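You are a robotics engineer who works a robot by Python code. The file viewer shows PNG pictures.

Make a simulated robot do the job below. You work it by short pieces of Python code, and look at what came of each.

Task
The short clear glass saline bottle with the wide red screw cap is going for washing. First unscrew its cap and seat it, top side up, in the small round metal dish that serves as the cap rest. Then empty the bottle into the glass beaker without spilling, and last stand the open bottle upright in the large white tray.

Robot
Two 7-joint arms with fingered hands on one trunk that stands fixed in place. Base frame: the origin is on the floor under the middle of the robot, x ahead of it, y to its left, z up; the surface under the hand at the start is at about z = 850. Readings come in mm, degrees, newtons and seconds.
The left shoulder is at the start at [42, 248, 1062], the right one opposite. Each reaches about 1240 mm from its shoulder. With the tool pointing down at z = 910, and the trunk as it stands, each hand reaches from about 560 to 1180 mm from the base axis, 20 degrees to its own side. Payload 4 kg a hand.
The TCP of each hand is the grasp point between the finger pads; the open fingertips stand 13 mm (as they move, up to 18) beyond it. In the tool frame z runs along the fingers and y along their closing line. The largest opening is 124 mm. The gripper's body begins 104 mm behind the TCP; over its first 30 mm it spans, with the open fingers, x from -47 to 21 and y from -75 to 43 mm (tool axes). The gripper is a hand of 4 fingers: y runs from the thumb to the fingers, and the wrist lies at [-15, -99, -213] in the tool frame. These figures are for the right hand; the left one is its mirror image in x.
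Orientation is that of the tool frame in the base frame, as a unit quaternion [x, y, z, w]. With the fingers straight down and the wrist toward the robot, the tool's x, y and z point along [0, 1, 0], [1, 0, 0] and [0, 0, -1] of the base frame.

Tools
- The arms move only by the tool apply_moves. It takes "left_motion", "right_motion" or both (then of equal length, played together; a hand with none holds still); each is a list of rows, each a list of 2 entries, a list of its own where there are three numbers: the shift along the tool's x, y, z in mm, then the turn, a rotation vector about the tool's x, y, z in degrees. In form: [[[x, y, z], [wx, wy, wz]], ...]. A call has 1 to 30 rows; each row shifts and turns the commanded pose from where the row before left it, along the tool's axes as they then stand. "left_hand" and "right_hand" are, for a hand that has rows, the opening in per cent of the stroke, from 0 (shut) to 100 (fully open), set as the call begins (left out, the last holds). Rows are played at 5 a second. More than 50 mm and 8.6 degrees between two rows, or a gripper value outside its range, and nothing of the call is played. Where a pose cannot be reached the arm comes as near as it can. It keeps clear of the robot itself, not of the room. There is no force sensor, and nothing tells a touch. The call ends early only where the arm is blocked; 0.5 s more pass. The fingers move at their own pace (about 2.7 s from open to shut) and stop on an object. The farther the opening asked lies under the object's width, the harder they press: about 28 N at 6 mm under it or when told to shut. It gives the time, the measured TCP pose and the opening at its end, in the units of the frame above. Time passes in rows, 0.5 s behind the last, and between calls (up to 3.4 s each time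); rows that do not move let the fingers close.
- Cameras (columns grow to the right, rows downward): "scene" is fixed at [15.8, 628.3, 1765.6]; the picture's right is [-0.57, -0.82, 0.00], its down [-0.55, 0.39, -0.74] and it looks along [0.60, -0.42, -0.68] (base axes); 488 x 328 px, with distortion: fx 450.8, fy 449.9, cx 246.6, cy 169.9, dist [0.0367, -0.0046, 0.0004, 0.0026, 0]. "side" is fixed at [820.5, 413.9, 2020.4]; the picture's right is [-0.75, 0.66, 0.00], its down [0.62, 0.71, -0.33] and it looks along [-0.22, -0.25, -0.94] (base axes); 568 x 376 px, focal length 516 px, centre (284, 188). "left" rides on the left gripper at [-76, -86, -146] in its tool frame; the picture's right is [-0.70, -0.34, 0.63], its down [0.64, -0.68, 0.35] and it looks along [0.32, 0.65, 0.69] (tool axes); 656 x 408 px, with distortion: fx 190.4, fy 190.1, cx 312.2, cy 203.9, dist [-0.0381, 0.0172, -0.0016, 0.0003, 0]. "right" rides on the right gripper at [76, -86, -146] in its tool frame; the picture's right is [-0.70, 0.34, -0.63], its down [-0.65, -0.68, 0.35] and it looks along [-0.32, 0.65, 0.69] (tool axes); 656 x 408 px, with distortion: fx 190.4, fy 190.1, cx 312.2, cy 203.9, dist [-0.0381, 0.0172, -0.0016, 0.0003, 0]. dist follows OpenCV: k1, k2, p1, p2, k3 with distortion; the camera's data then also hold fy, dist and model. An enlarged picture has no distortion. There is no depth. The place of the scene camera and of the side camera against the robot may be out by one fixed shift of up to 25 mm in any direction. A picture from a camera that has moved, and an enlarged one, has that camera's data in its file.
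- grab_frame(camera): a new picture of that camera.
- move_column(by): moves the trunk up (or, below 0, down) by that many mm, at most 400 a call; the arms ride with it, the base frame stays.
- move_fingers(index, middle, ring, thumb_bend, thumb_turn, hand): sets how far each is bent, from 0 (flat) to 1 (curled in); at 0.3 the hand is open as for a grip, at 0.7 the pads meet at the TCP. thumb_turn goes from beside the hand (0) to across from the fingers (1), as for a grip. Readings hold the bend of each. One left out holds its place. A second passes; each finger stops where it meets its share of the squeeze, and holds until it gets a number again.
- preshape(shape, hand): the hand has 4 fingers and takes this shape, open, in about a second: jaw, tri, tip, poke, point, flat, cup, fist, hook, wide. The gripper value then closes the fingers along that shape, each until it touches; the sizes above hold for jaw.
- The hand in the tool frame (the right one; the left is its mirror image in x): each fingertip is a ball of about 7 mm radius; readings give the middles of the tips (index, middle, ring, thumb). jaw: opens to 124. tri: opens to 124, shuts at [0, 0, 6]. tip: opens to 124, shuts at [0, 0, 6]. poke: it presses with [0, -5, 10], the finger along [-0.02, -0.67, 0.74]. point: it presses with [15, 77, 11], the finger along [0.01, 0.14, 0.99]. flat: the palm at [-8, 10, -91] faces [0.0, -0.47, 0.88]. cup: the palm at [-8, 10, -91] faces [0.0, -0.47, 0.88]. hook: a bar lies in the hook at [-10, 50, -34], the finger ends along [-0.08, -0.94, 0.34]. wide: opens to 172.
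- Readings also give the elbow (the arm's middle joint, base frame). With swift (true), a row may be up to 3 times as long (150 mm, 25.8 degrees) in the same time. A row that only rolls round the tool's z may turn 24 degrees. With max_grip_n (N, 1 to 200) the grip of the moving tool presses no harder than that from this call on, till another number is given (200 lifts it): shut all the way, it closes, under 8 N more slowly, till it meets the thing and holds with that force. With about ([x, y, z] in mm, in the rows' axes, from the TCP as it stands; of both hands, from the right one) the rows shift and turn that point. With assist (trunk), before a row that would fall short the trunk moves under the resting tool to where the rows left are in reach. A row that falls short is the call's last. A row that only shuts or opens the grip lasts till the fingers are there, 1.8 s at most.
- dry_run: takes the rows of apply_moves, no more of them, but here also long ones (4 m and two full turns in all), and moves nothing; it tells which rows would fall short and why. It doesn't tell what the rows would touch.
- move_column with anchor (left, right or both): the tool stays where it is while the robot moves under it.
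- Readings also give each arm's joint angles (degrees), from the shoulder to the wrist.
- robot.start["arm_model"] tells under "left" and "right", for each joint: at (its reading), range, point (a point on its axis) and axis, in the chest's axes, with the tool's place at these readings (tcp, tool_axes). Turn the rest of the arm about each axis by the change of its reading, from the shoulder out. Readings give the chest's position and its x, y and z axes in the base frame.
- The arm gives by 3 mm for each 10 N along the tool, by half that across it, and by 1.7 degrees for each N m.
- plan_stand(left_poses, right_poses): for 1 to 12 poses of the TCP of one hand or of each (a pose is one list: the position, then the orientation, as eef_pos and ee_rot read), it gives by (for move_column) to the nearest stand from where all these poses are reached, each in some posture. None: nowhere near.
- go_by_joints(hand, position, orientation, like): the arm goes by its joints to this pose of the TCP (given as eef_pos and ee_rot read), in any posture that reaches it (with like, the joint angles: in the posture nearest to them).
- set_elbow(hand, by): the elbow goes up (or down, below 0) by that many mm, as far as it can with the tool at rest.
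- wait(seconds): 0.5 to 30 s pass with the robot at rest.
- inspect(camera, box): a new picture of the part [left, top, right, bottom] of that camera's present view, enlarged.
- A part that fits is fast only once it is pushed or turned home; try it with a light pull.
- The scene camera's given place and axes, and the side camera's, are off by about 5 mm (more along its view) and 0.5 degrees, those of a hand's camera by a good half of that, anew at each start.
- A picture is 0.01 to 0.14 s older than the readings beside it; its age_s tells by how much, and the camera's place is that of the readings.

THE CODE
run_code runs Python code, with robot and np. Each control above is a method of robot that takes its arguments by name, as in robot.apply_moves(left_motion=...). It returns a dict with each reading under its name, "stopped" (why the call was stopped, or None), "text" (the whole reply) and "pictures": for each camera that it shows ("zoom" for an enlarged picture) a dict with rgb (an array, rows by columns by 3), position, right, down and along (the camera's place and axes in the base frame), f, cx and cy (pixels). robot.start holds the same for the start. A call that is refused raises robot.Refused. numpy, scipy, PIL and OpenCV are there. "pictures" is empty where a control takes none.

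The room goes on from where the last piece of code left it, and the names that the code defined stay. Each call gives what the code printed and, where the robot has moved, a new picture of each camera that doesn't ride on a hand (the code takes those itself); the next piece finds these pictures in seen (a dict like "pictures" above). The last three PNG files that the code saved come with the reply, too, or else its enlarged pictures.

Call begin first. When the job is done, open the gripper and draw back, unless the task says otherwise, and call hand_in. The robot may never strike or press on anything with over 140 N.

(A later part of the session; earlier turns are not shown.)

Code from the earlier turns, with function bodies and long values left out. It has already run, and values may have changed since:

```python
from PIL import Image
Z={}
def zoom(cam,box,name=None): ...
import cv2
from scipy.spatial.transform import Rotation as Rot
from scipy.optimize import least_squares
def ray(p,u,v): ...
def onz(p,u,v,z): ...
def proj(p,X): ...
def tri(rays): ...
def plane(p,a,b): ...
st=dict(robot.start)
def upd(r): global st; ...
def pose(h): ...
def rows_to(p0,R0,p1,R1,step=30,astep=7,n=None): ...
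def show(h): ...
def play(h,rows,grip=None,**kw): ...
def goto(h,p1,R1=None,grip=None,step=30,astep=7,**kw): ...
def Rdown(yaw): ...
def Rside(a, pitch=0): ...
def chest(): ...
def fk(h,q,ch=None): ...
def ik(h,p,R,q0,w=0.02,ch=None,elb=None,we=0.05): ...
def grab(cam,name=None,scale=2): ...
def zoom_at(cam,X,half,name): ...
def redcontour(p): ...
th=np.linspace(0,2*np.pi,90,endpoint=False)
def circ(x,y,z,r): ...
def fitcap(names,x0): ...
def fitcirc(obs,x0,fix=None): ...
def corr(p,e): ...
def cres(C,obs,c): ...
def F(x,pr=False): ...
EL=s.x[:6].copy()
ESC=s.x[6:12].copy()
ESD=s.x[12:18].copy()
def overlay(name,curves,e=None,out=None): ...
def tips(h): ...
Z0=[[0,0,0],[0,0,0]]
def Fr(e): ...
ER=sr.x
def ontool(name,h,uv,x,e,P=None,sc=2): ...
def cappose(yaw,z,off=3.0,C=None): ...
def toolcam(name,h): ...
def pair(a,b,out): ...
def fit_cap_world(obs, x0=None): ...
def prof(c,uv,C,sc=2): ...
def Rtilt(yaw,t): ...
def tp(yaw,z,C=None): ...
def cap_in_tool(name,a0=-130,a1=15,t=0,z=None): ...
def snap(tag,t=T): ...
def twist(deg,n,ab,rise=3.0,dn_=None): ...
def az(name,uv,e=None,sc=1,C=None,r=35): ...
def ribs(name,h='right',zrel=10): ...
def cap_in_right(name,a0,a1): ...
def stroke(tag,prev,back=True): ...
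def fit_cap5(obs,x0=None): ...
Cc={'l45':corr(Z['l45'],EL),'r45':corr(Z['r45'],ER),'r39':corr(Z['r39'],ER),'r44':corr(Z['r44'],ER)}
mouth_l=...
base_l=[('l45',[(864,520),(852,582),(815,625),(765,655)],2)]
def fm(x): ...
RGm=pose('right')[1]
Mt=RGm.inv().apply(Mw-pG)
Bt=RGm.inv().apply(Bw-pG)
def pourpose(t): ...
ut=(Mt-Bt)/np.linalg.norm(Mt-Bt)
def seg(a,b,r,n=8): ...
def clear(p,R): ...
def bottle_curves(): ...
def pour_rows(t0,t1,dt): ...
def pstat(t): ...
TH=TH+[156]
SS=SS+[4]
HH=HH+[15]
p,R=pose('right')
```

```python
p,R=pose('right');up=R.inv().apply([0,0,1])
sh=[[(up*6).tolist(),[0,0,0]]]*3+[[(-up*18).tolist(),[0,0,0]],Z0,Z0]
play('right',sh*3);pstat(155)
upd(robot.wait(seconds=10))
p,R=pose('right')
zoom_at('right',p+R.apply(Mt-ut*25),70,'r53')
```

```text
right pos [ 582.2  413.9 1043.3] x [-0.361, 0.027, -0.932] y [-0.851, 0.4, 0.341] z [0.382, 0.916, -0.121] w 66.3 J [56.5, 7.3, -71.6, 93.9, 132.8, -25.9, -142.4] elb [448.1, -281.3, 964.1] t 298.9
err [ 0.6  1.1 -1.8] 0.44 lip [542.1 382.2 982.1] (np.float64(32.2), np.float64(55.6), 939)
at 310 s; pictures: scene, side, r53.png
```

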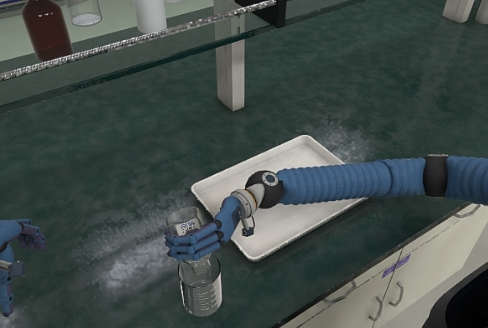

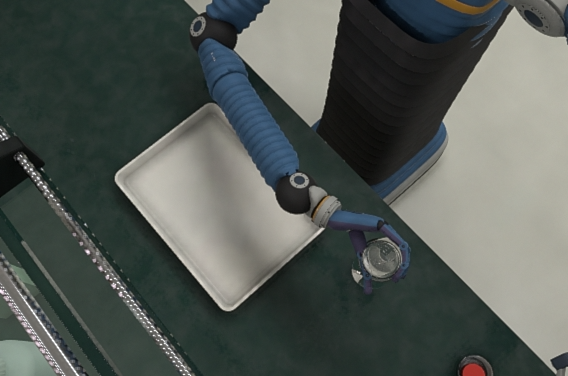

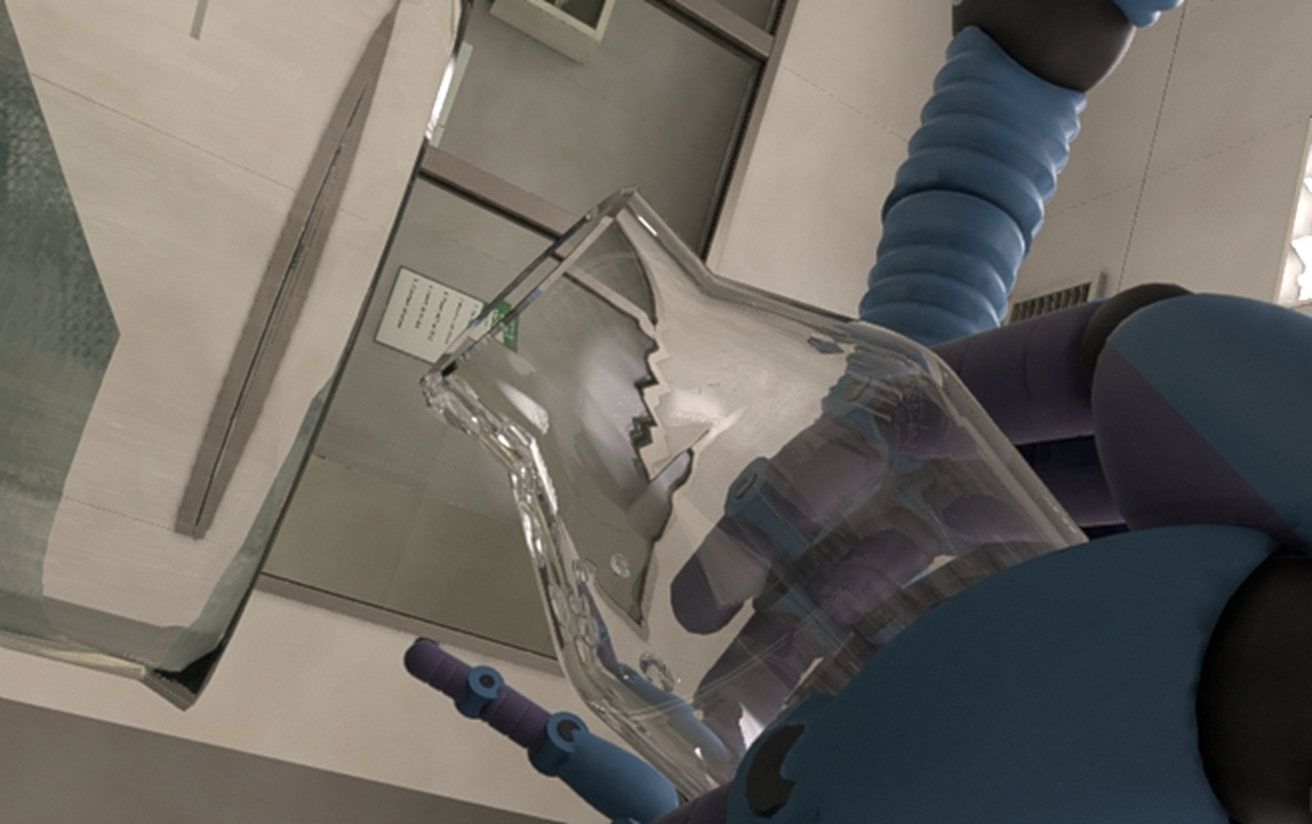

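```python
upd(robot.set_elbow(hand='right',by=45));pstat(155)
play('right',pour_rows(155,110,2.5));pstat(110)
if st['right_elbow'][2]<1000: upd(robot.set_elbow(hand='right',by=40))
play('right',pour_rows(110,66,2.0));pstat(66)
upd(robot.wait(seconds=2))
if st['right_elbow'][2]<1000: upd(robot.set_elbow(hand='right',by=40))
play('right',pour_rows(66,0,2.5));pstat(0)
p,R=pose('right')
zoom_at('right',p+R.apply((Mt+Bt)/2+[15,0,0]),110,'r54');overlay('r54',bottle_curves(),ER)
zoom_at('left',[600,400,950],75,'l54');overlay('l54',bottle_curves(),EL)
zoom('side',[90,80,350,330],'sd54')
```

```text
right pos [ 581.6  413.8 1045. ] x [-0.361, 0.024, -0.932] y [-0.854, 0.393, 0.341] z [0.375, 0.919, -0.122] w 66.6 J [62.8, 9.0, -79.0, 93.7, 152.0, -22.1, -156.6] elb [473.2, -296.1, 1013.8] t 312.9
err [-0.   1.  -0.1] 0.47 lip [541.8 381.7 983.8] (np.float64(33.6), np.float64(57.1), 941)
right pos [618.7 422.9 998.9] x [-0.902, -0.118, -0.415] y [-0.413, 0.516, 0.751] z [0.126, 0.849, -0.514] w 66.2 J [61.4, 5.4, -75.2, 84.2, 140.6, -26.0, -103.6] elb [471.1, -260.8, 1002.8] t 317.2
err [0.6 0.3 1.7] 0.47 lip [550.1 383.5 988.9] (np.float64(22.2), np.float64(36.0), 948)
right pos [615.7 421.4 963.2] x [-0.937, -0.131, 0.323] y [0.156, 0.673, 0.723] z [-0.312, 0.728, -0.611] w 66.2 J [63.9, 3.4, -78.5, 76.5, 141.7, -29.7, -61.6] elb [481.5, -240.2, 1023.3] t 322.3
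err [-1.9 -1.  -1.2] 0.63 lip [ 561.1  385.7 1009. ] (np.float64(14.4), np.float64(12.1), 913)
right pos [651.1 431.1 970.9] x [-0.113, 0.098, 0.989] y [0.613, 0.79, -0.009] z [-0.782, 0.605, -0.149] w 66.8 J [66.6, -3.4, -80.5, 57.9, 148.2, -44.6, -3.7] elb [484.4, -182.2, 1043.9] t 330.5
err [ 0.7 -0.1 -0.3] 0.4 lip [ 672.4  416.1 1046.3] (np.float64(77.4), np.float64(23.2), 914)
sd54 (376, 568, 3) {'position': array([ 820.5,  413.9, 2020.4]), 'right': array([-0.8,  0.7,  0. ]), 'down': array([ 0.6,  0.7, -0.3]), 'along': array([-0.2, -0.2, -0.9]), 'f': 776.9, 'cx': 380.3, 'cy': 162.4, 'age_s': 0.103}
at 335 s; pictures: scene, side, r54.png, l54.png, sd54.png
```

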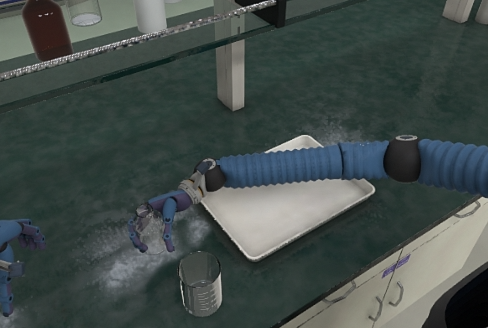

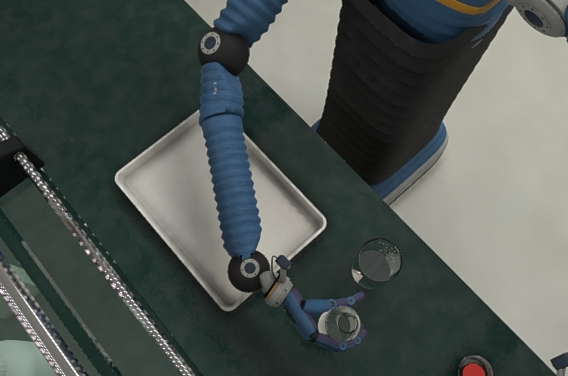

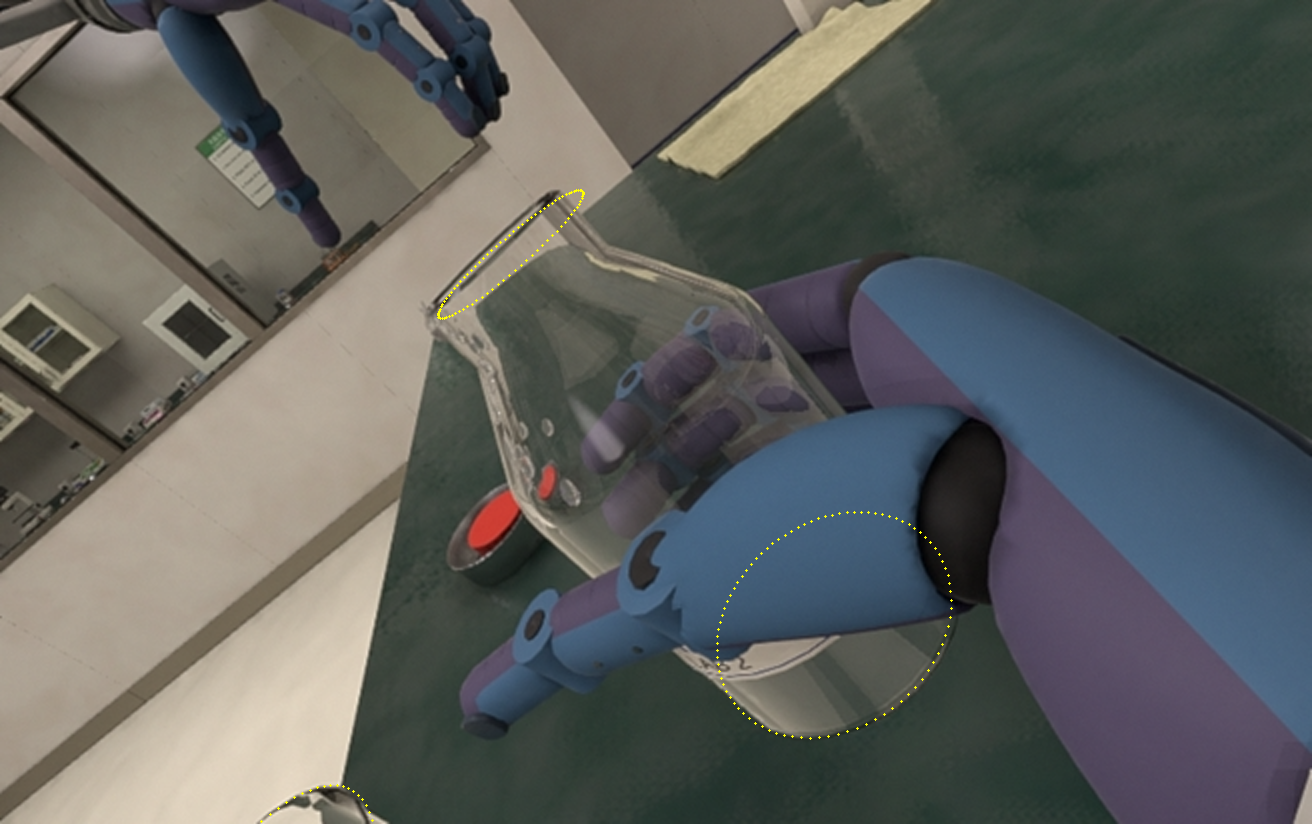

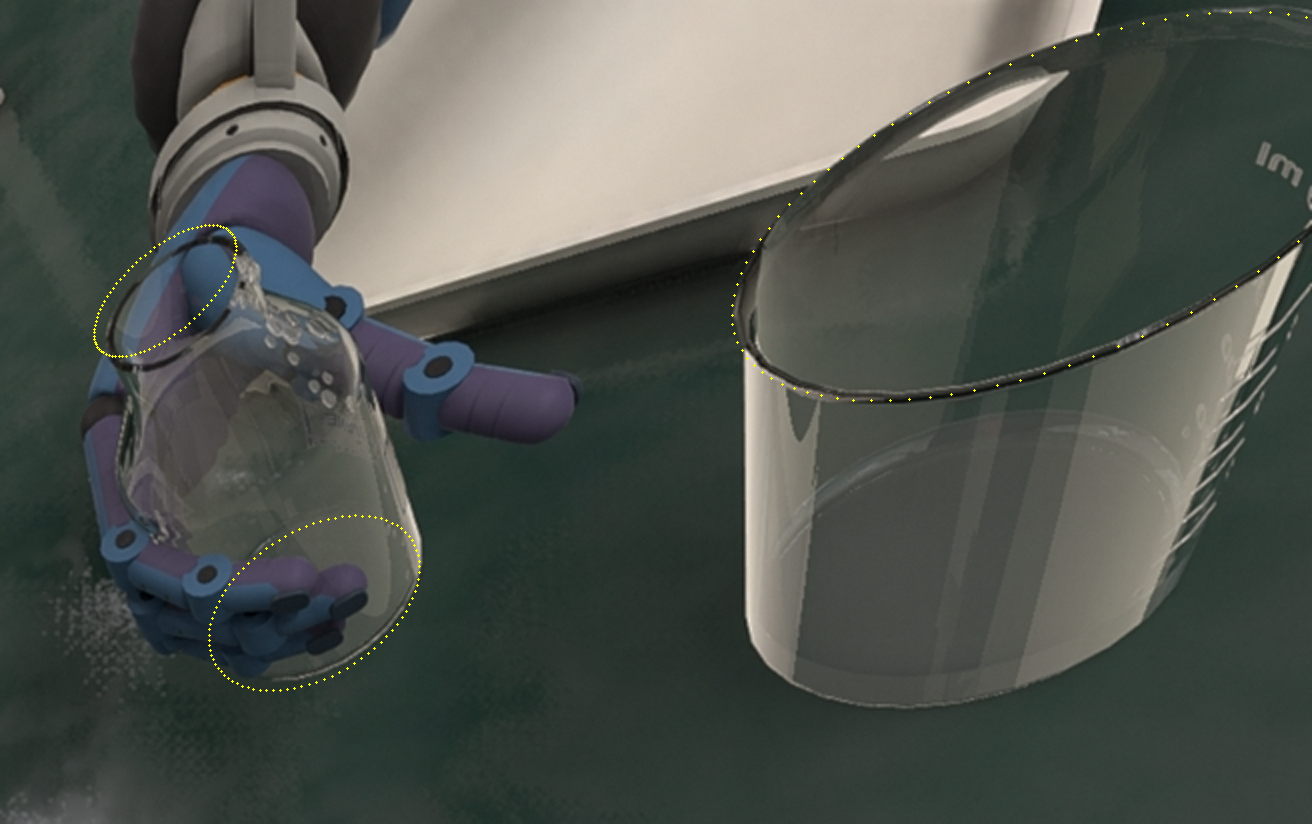

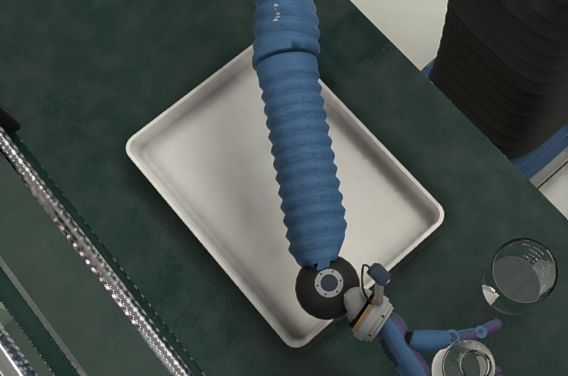

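```python
sc=corr(seen['scene'],ESC);sd=corr(seen['side'],ESD)
for (u1,v1),(u2,v2) in [((191,188),(227,310)),((305,135),(115,178)),((254,261),(327,225))]:
    print(tri([ray(sc,u1,v1),ray(sd,u2,v2)])[0])
print(onz(sc,375,190,877))
Z['_r54']=toolcam('r54','right')
# bottle axis in the tool now: mouth from the right camera, as a shift from the picture taken just after lifting
c54=toolcam('r54','right');c46=toolcam('r46','right')
def endpt(c,uv,zt): 
    o,d=ray(c,(uv[0]+.5)/2-.5,(uv[1]+.5)/2-.5);t=(zt-o)@(zt-o)/((zt-o)@d);return o+t*d
print('mouth then',endpt(c46,(509,252),Mt),'now',endpt(c54,(494,254),Mt))
PB=np.array([705,105.])
def placepose(z,R=None):
    R=RGm if R is None else R
    return np.r_[PB,z]-R.apply(Bt),R
p,R=placepose(854)
for ez in(1000,1050,1100,1150):
    q,e=ik('right',p,R,np.array(st['right_joint angles']),w=0.005,elb=ez);pts=fk('right',q)[2];print(q,round(e,1),pts[3],pts[5])
p0,R0=pose('right');print(robot.dry_run(right_motion=rows_to(p0,R0,*placepose(930),step=20))['text'])
```

```text
[841.1 238.4 878.4]
[ 845.6 -173.5  878.6]
[545.8 236.8 872.8]
[ 549.9 -175.1  877. ]
mouth then [ 70.6  15.7 -48.2] now [ 71.   15.  -47.4]
[ 58.   27.6 -76.4  81.7 148.9 -42.2  -7.3] 0.0 [ 419.8 -455.6 1000. ] [736.  -99.9 927.6]
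[ 64.9  28.5 -87.1  81.7 163.  -39.5 -16.5] 0.0 [ 441.3 -461.9 1045.3] [736.  -99.9 927.6]
[ 64.9  28.5 -87.2  81.7 163.  -39.5 -16.5] 0.2 [ 441.4 -461.9 1045.6] [736.  -99.9 927.8]
[ 65.   28.5 -87.2  81.7 163.  -39.5 -16.4] 0.4 [ 441.5 -462.  1045.9] [736.  -99.9 928.1]
every row is in reach
right fingertips at the last pose, as now bent (base frame): [[689.0, 149.0, 993.0], [681.0, 141.0, 977.0], [691.0, 140.0, 962.0], [633.0, 105.0, 987.0]]
at 338 s; pictures: scene, side
```

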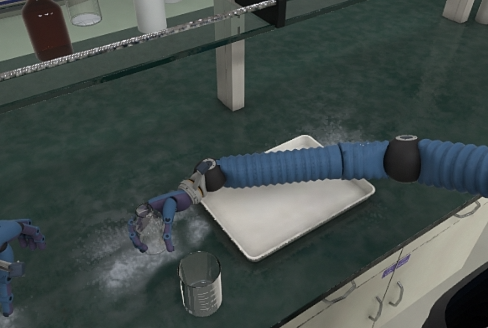

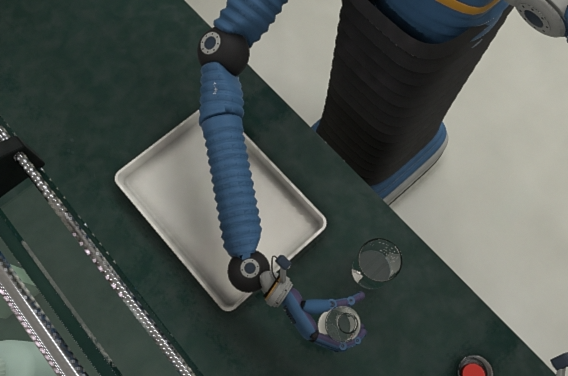

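```python
PB=np.array([712,122.])
r=upd(robot.move_column(by=60));print(r['stopped'],st['chest position']);show('right');show('left')
goto('right',*placepose(950),step=20,astep=3)
upd(robot.set_elbow(hand='right',by=100));show('right')
def forearm_gap():
    p,R=pose('right');w=p+R.apply([-15,-99,-213]);e=np.array(st['right_elbow'])
    A_=w+np.outer(np.linspace(0,1,100),e-w)
    cs=np.array([[841,238,878],[846,-174,878],[550,-175,878],[546,237,878],[841,238,878.]])
    Rm=np.vstack([a+np.outer(np.linspace(0,1,100),b-a) for a,b in zip(cs[:-1],cs[1:])])
    return round(np.linalg.norm(A_[:,None]-Rm[None],axis=2).min(),1),w
print(forearm_gap())
goto('right',*placepose(890),step=12);print(forearm_gap())
goto('left',[690,420,1090],Rdown(-45))
zoom_at('left',np.r_[PB,900],50,'l55');overlay('l55',bottle_curves()[:2]+[circ(*PB,852,35)],EL)
```

```text
None [-24.0, 8.2, 1306.9]
right pos [ 650.6  431.5 1029.6] x [-0.114, 0.098, 0.989] y [0.612, 0.791, -0.008] z [-0.782, 0.604, -0.15] w 67.0 J [47.9, -13.4, -42.4, 57.2, 99.5, -63.6, 11.2] elb [400.2, -100.3, 993.2] t 340.9
left pos [ 643.1  679.5 1127.3] x [0.57, 0.822, -0.009] y [0.822, -0.57, -0.0] z [-0.005, -0.007, -1.0] w 116.0 J [-24.8, 100.1, 20.2, 92.9, 119.9, -53.0, -36.2] elb [84.3, 758.4, 1388.5] t 340.9
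right pos [ 672.9  142.1 1007.9] x [-0.097, 0.112, 0.989] y [0.738, 0.674, -0.004] z [-0.667, 0.73, -0.148] w 66.4 J [42.0, 17.6, -45.8, 83.1, 114.0, -56.9, 14.4] elb [364.9, -380.1, 954.7] t 344.6
right pos [ 672.4  142.1 1008.1] x [-0.097, 0.112, 0.989] y [0.738, 0.674, -0.004] z [-0.667, 0.73, -0.148] w 66.8 J [57.0, 26.2, -71.4, 83.1, 142.0, -43.0, 0.3] elb [419.7, -446.1, 1056.9] t 346.1
(np.float64(154.7), array([ 742.9,  -81.8, 1025.2]))
right pos [673.2 140.7 946.7] x [-0.099, 0.115, 0.988] y [0.744, 0.668, -0.004] z [-0.661, 0.735, -0.151] w 66.7 J [51.6, 24.0, -68.2, 78.8, 138.7, -45.6, -3.0] elb [403.1, -427.5, 1014.1] t 347.9
(np.float64(98.6), array([741.7, -83.8, 964.5]))
left pos [ 687.2  419.5 1089.4] x [0.708, 0.706, 0.003] y [0.706, -0.708, -0.001] z [0.001, 0.003, -1.0] w 116.0 J [-42.2, 120.4, 26.8, 106.1, 124.4, -31.2, -27.1] elb [221.0, 689.4, 1492.9] t 350.6
at 351 s; pictures: scene, side, l55.png
```

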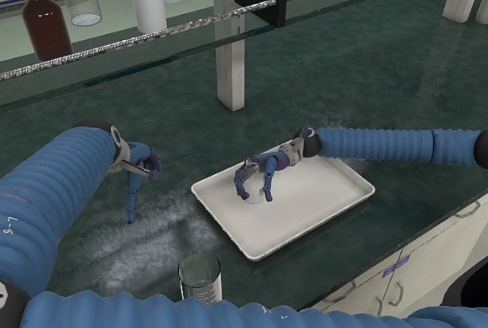

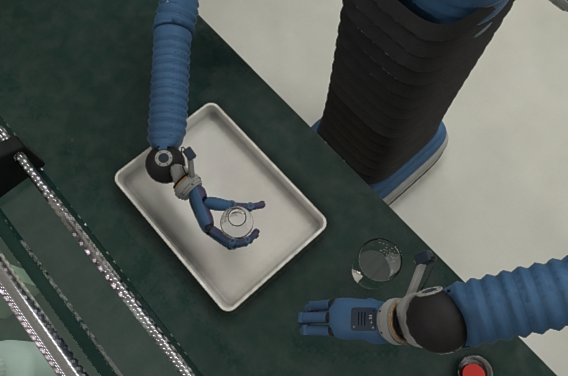

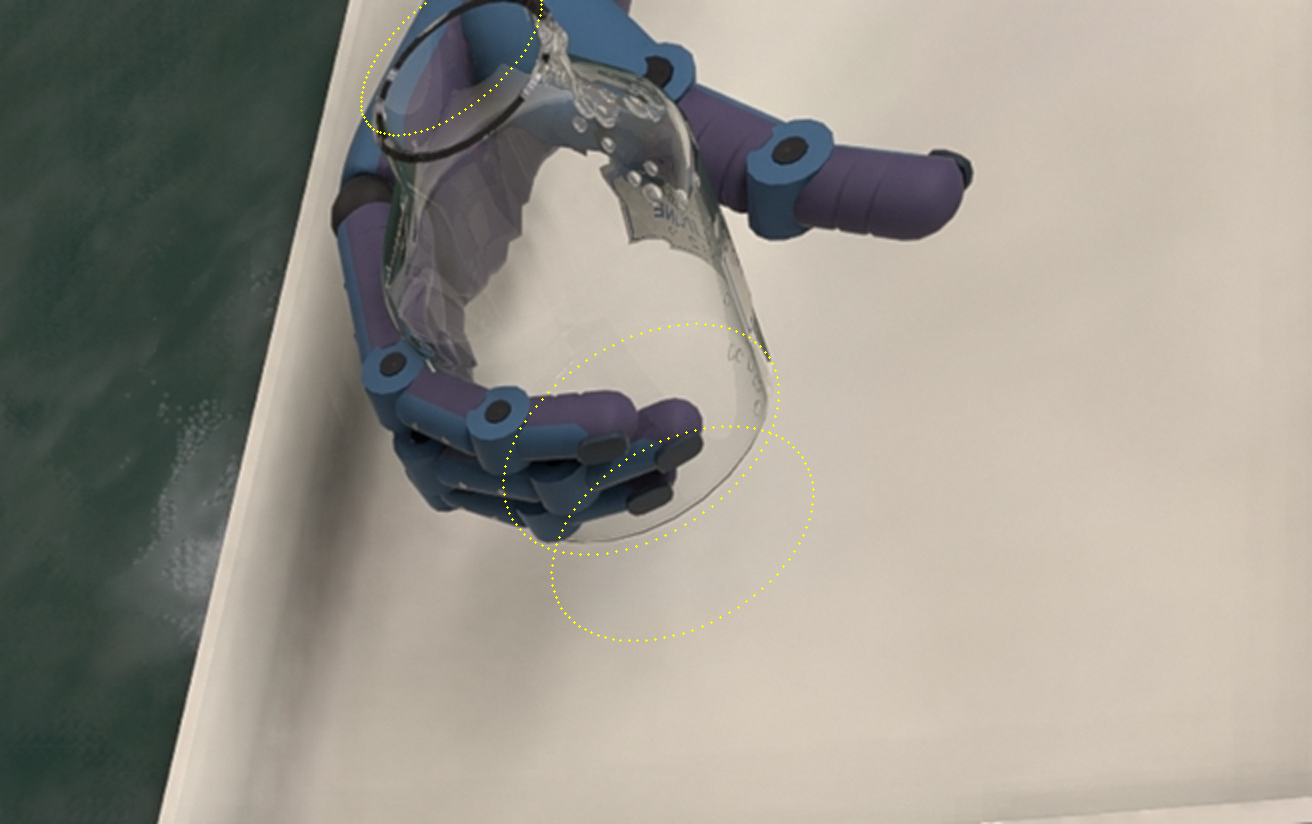

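```python
zoom_at('left',np.r_[PB,955],50,'l56')
p,R=pose('right')
zoom_at('right',p+R.apply((Mt+Bt)/2+[5,0,0]),105,'r56')
```

```text
at 355 s; pictures: l56.png, r56.png
```

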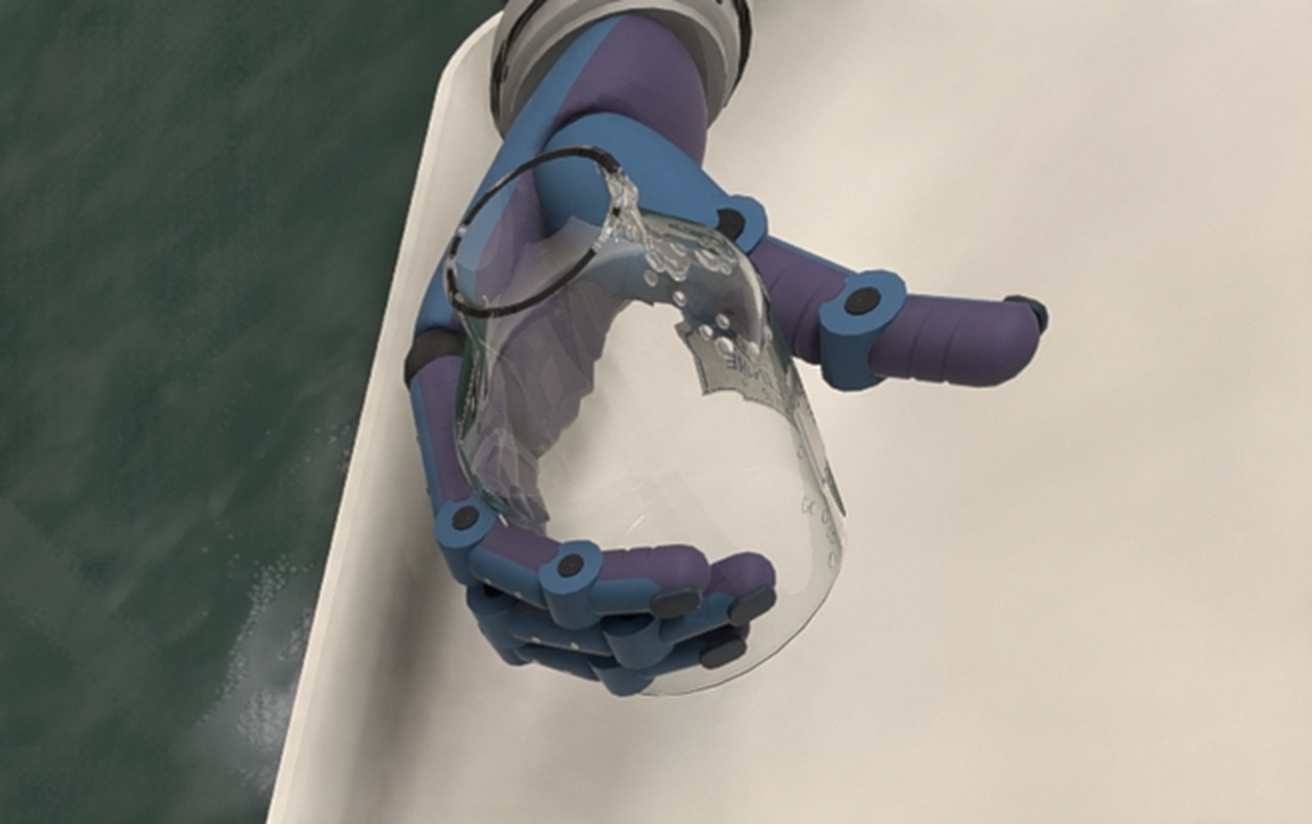

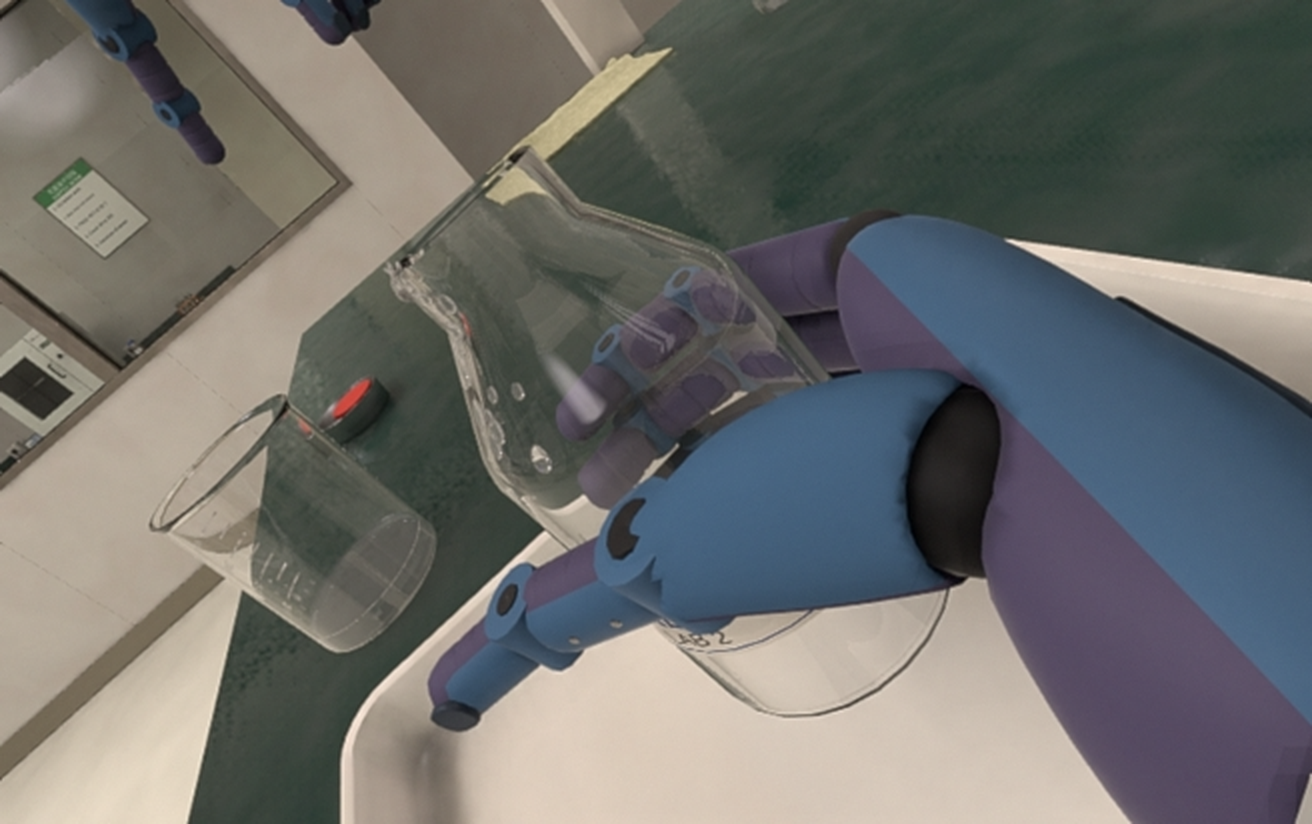

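```python
cl=corr(Z['l56'],EL);cr=corr(Z['r56'],ER)
obsM=[(cl,[(446,275),(458,228),(500,182),(550,152),(590,146),(618,215),(590,263),(545,300),(495,318),(460,308)]),(cr,[(397,260),(525,146),(455,200),(470,205)])]
obsB=[(cl,[(847,535),(832,590),(790,642),(735,680),(675,695)]),(cr,[(748,703),(785,717),(835,712),(885,682),(925,637),(949,592)])]
thf=np.linspace(0,2*np.pi,720)
def fb(x):
    u=np.array([x[3],x[4],1.]);u/=np.linalg.norm(u);a=np.cross(u,[0,1,0]);a/=np.linalg.norm(a);b=np.cross(u,a)
    r=[]
    for obs,h,rad in((obsM,131.3,19.1),(obsB,1.5,34.6)):
        P=x[:3]+h*u+rad*(np.outer(np.cos(thf),a)+np.outer(np.sin(thf),b))
        for c,pts in obs:
            uv=proj(c,P)*2+.5;dist=np.linalg.norm(P.mean(0)-c['position'])
            r+=[np.linalg.norm(uv-q_,axis=1).min()/2/c['f']*dist for q_ in pts]
    return np.array(r)
sb=least_squares(fb,[712,122,890,-0.03,0.05],x_scale=[1,1,1,.01,.01],diff_step=None)
from scipy.optimize import minimize
sb2=minimize(lambda y:(fb(y*[1,1,1,.01,.01])**2).sum(),sb.x/[1,1,1,.01,.01],method='Nelder-Mead',options=dict(maxiter=1500))
xb=sb2.x*[1,1,1,.01,.01];print(xb[:3],np.degrees(xb[3:]),np.abs(fb(xb)).mean())
```

```text
[714.4 118.  893. ] [-3.8  6.8] 1.0662282549800828
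at 355 s; pictures: none, as the robot has not moved
```

```python
from scipy.spatial import cKDTree
def fitbot(views,zb,x0):
    def f(y):
        x=y*[1,1,1,.01,.01]
        u=np.array([x[3],x[4],1.]);u/=np.linalg.norm(u);a=np.cross(u,[0,1,0]);a/=np.linalg.norm(a);b=np.cross(u,a)
        r=[]
        for c,pm,pb in views:
            for pts,h,rad in((pm,131.3,19.1),(pb,1.5,34.6)):
                P=x[:3]+h*u+rad*(np.outer(np.cos(th),a)+np.outer(np.sin(th),b))
                uv=(proj(c,P)*2+.5).astype(np.float32);dist=np.linalg.norm(P.mean(0)-c['position'])
                r+=[cv2.pointPolygonTest(uv.reshape(-1,1,2),(float(q_[0]),float(q_[1])),True)/2/c['f']*dist for q_ in pts]
        return np.r_[r,(x[2]-zb)*0.3]
    s=least_squares(f,x0,diff_step=None,jac=lambda y:np.stack([(f(y+.05*e)-f(y-.05*e))/.1 for e in np.eye(5)],1))
    return s.x[:3],np.degrees(s.x[3:]*.01),round(np.abs(s.fun).mean(),2)
print('L',fitbot([(cl,obsM[0][1],obsB[0][1])],890.5,[712,120,890,-3,6]))
print('R',fitbot([(cr,obsM[1][1][:2]+[(452,203)],obsB[1][1])],890.5,[712,120,890,-3,6]))
print('L on table, earlier',fitbot([(Cc['l45'],mouth_l[0][1],base_l[0][1])],850.5,[637,520,850,0,0]))
```

```text
L (array([714.3, 112.2, 887.5]), array([-2.6,  6.4]), np.float64(0.27))
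R (array([715.7, 118.1, 893.8]), array([-3.1,  5.4]), np.float64(0.41))
L on table, earlier (array([637.5, 515.9, 848.3]), array([-1.1,  2.5]), np.float64(0.31))
at 355 s; pictures: none, as the robot has not moved
```

```python
p,R=pose('right');base=np.array([714,117,890.5])
lean=np.array([-0.44,0.9,0]);Rc=Rot.from_rotvec(np.cross(lean,[0,0,1])*np.radians(3))
R2=Rc*R;p2=base+Rc.apply(p-base)
goto('right',p2-[0,0,14],R2,step=5,astep=1)
upd(robot.set_elbow(hand='right',by=100));show('right');print(forearm_gap())
dnr=pose('right')[1].inv().apply([0,0,-1])
play('right',[[(dnr*4).tolist(),[0,0,0]]]*4);show('right');print(forearm_gap())
pl_=robot.grab_frame(camera='left')['pictures']['left'];u,v=proj(pl_,np.r_[PB,915])[0]
box=[int(u-64),int(v-40),int(u+64),int(v+40)]
def shot(): return robot.inspect(camera='left',box=box)['pictures']['zoom']
def shift(a,b,roi):
    x0,y0,x1,y1=roi;A_=cv2.cvtColor(a,cv2.COLOR_RGB2GRAY).astype(np.float32);B_=cv2.cvtColor(b,cv2.COLOR_RGB2GRAY).astype(np.float32)
    w=np.eye(2,3,dtype=np.float32);w[0,2]=x0;w[1,2]=y0
    _,w=cv2.findTransformECC(A_[y0:y1,x0:x1],B_,w,cv2.MOTION_TRANSLATION,(3,100,1e-5),None,3)
    return np.array([w[0,2]-x0,w[1,2]-y0])
s0=shot();Z['l57']=s0
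Image.fromarray(s0['rgb']).resize((1312,824)).save('l57.png')
print(np.linalg.norm(proj(s0,np.r_[PB,905])-proj(s0,np.r_[PB,904])))
```

```text
right pos [676.9 136.4 933.5] x [-0.074, 0.069, 0.995] y [0.743, 0.669, 0.009] z [-0.665, 0.74, -0.101] w 66.7 J [49.2, 22.6, -65.9, 76.1, 140.6, -47.9, -5.7] elb [393.0, -418.3, 998.1] t 358.5
right pos [678.4 136.4 933.4] x [-0.072, 0.07, 0.995] y [0.746, 0.665, 0.008] z [-0.662, 0.743, -0.1] w 66.8 J [59.7, 25.3, -83.7, 76.1, 162.9, -42.8, -19.0] elb [430.9, -437.7, 1068.6] t 359.9
(np.float64(87.1), array([746.5, -88.8, 939. ]))
right pos [677.5 137.8 917.5] x [-0.074, 0.07, 0.995] y [0.744, 0.668, 0.008] z [-0.664, 0.741, -0.101] w 66.7 J [56.0, 24.2, -79.0, 74.6, 156.9, -44.4, -16.5] elb [418.4, -427.7, 1044.9] t 361.4
(np.float64(72.1), array([746.3, -87.2, 923.4]))
1.7345535335931053
at 362 s; pictures: scene, side, l57.png
```

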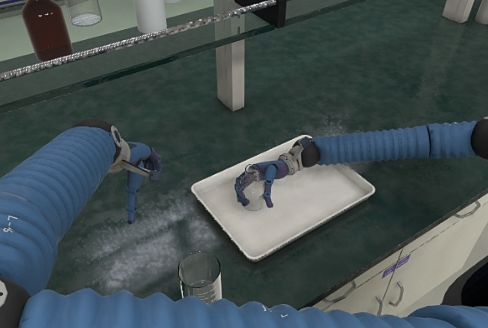

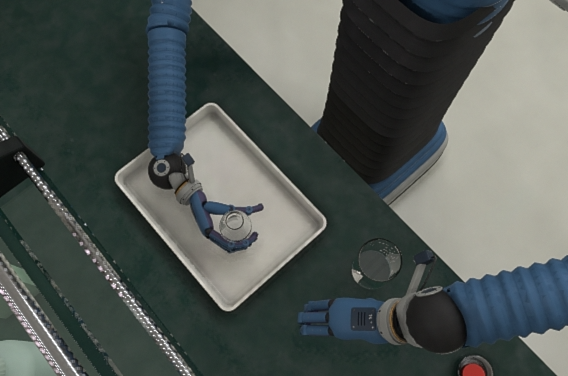

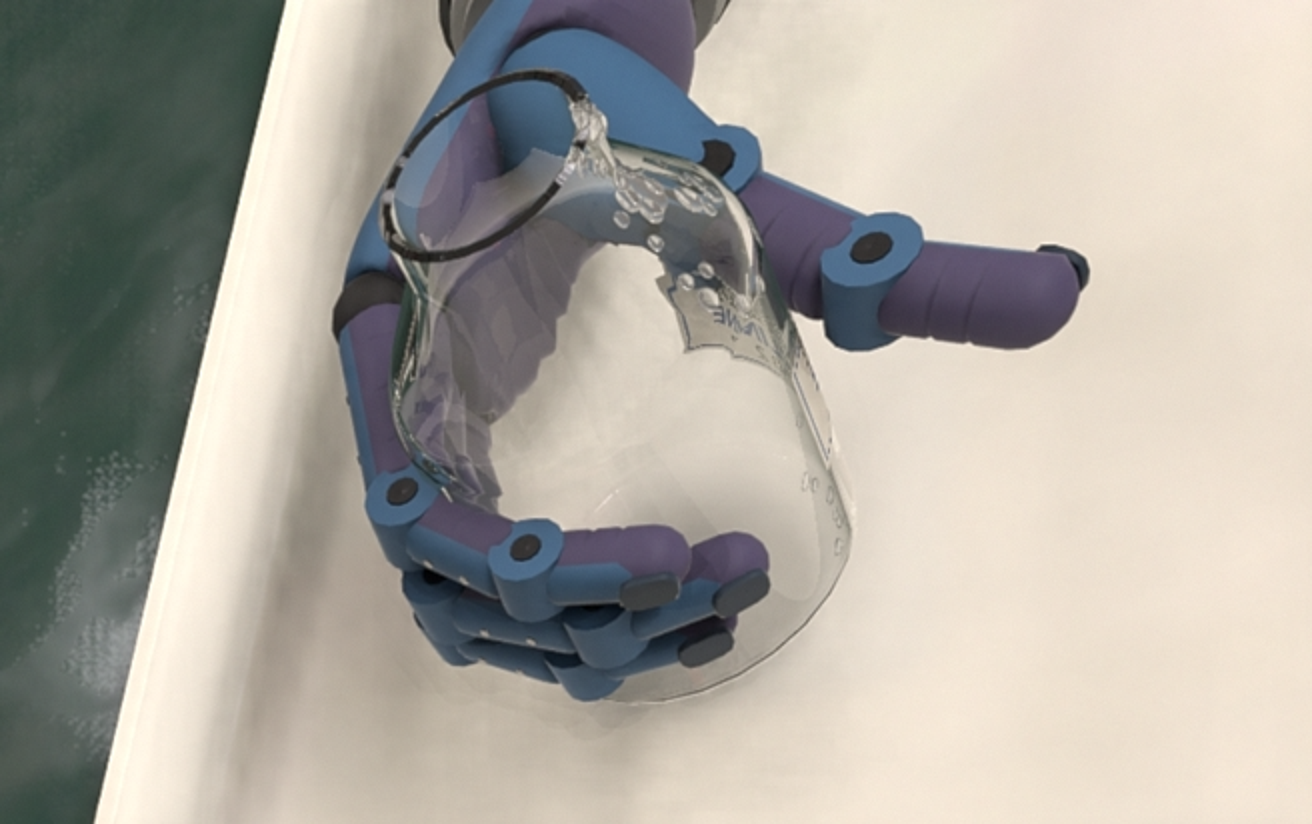

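```python
upd(robot.set_elbow(hand='right',by=40))
prev=shot()
for i in range(7):
    play('right',[[(dnr*1.5).tolist(),[0,0,0]]])
    cur=shot()
    sB=shift(prev['rgb'],cur['rgb'],(385,225,435,335));sT=shift(prev['rgb'],cur['rgb'],(430,100,550,185));sM=shift(prev['rgb'],cur['rgb'],(185,30,300,135))
    print(i,st['right_eef_pos'],'base',sB.round(2).tolist(),'thumb',sT.round(2).tolist(),'mouth',sM.round(2).tolist(),forearm_gap()[0]);prev=cur
    if i>=2 and sB[1]<1.0: break
Z['l58']=cur;Image.fromarray(cur['rgb']).resize((1312,824)).save('l58.png')
```

```text
0 [677.0, 137.2, 914.1] base [-0.2800000011920929, 3.200000047683716] thumb [-1.690000057220459, 7.420000076293945] mouth [2.5899999141693115, 2.0399999618530273] 71.1
1 [677.2, 137.2, 915.3] base [0.0, 1.9299999475479126] thumb [0.15000000596046448, 0.8299999833106995] mouth [-0.9399999976158142, 4.699999809265137] 70.7
2 [679.3, 136.7, 913.6] base [-1.0099999904632568, 1.6399999856948853] thumb [-1.4500000476837158, 2.4700000286102295] mouth [-0.5799999833106995, 2.5199999809265137] 67.8
3 [675.8, 137.7, 911.2] base [3.1600000858306885, 1.9600000381469727] thumb [2.940000057220459, 2.440000057220459] mouth [3.1500000953674316, 2.7799999713897705] 65.6
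4 [677.4, 137.1, 910.6] base [-1.649999976158142, 1.100000023841858] thumb [-2.25, 1.4800000190734863] mouth [-1.8300000429153442, 1.3300000429153442] 63.8
5 [676.4, 136.4, 910.9] base [0.9900000095367432, 0.14000000059604645] thumb [1.5700000524520874, 0.33000001311302185] mouth [1.9199999570846558, -0.800000011920929] 62.8
at 372 s; pictures: scene, side, l58.png
```

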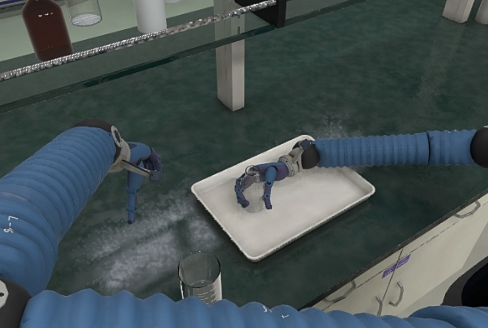

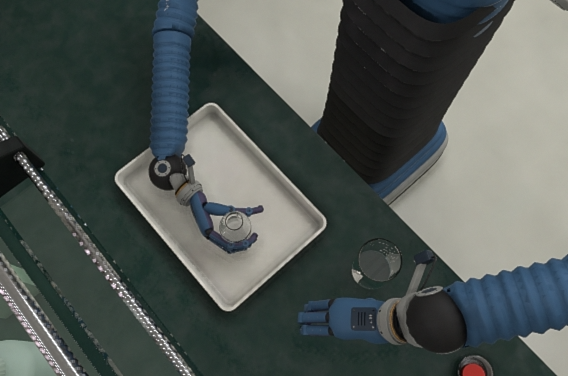

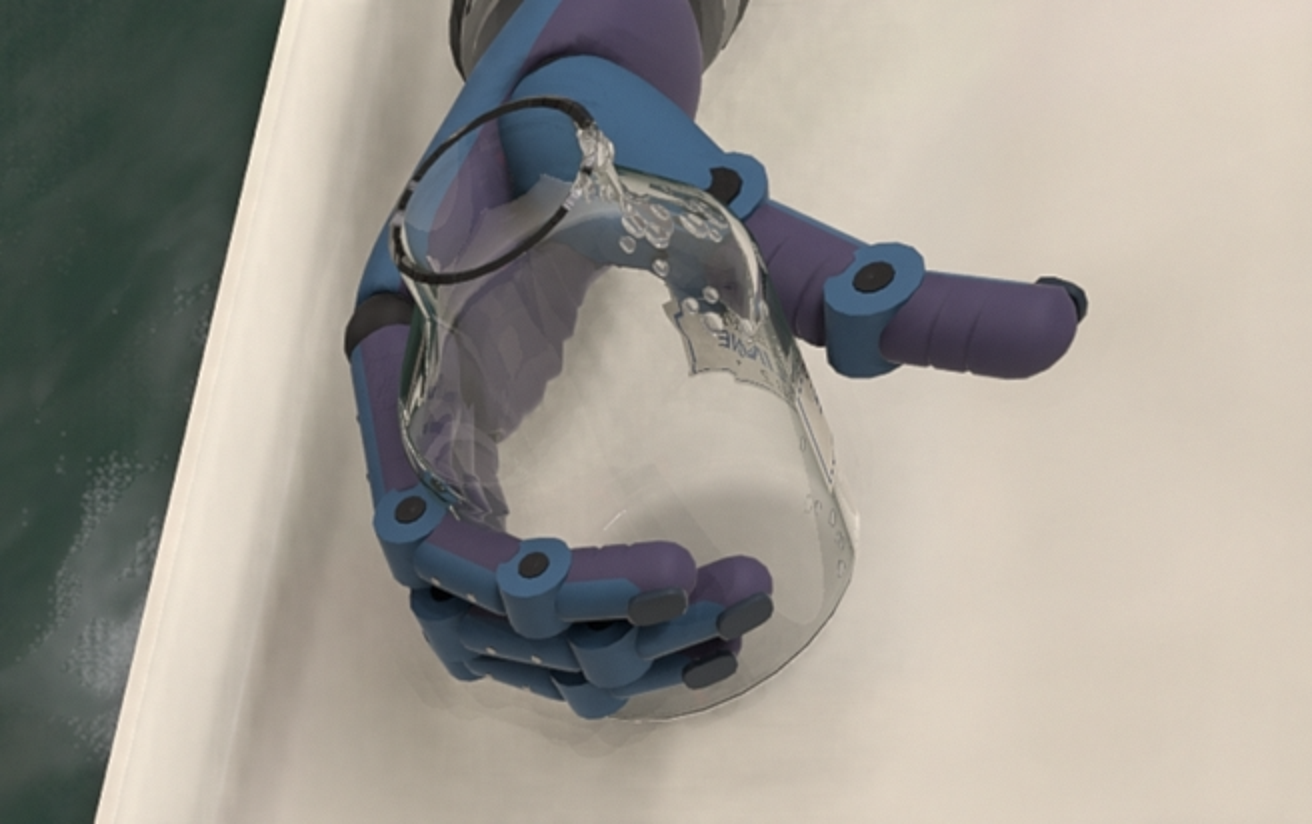

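```python
play('right',[Z0]*4,grip=60);print(st['right_gripper_width'],st['right_fingertips'])
a=shot()
play('right',[Z0]*5,grip=75);print(st['right_gripper_width'])
play('right',[Z0]*5,grip=95);show('right')
cur=shot();Z['l59']=cur;Image.fromarray(cur['rgb']).resize((1312,824)).save('l59.png')
p,R=pose('right')
zoom_at('right',p+R.apply((Mt+Bt)/2+[5,0,0]),105,'r59')
```

```text
62.0 [[6.8, 37.8, 3.8], [-8.6, 26.4, 3.6], [-25.0, 31.8, -1.3], [-0.1, -43.9, 4.1]]
95.1
right pos [677.5 137.5 907.7] x [-0.078, 0.072, 0.994] y [0.745, 0.667, 0.01] z [-0.663, 0.741, -0.105] w 115.2 J [53.1, 23.4, -74.9, 73.8, 151.7, -45.9, -14.3] elb [407.5, -420.7, 1023.6] t 385.5
at 387 s; pictures: scene, side, l59.png, r59.png
```

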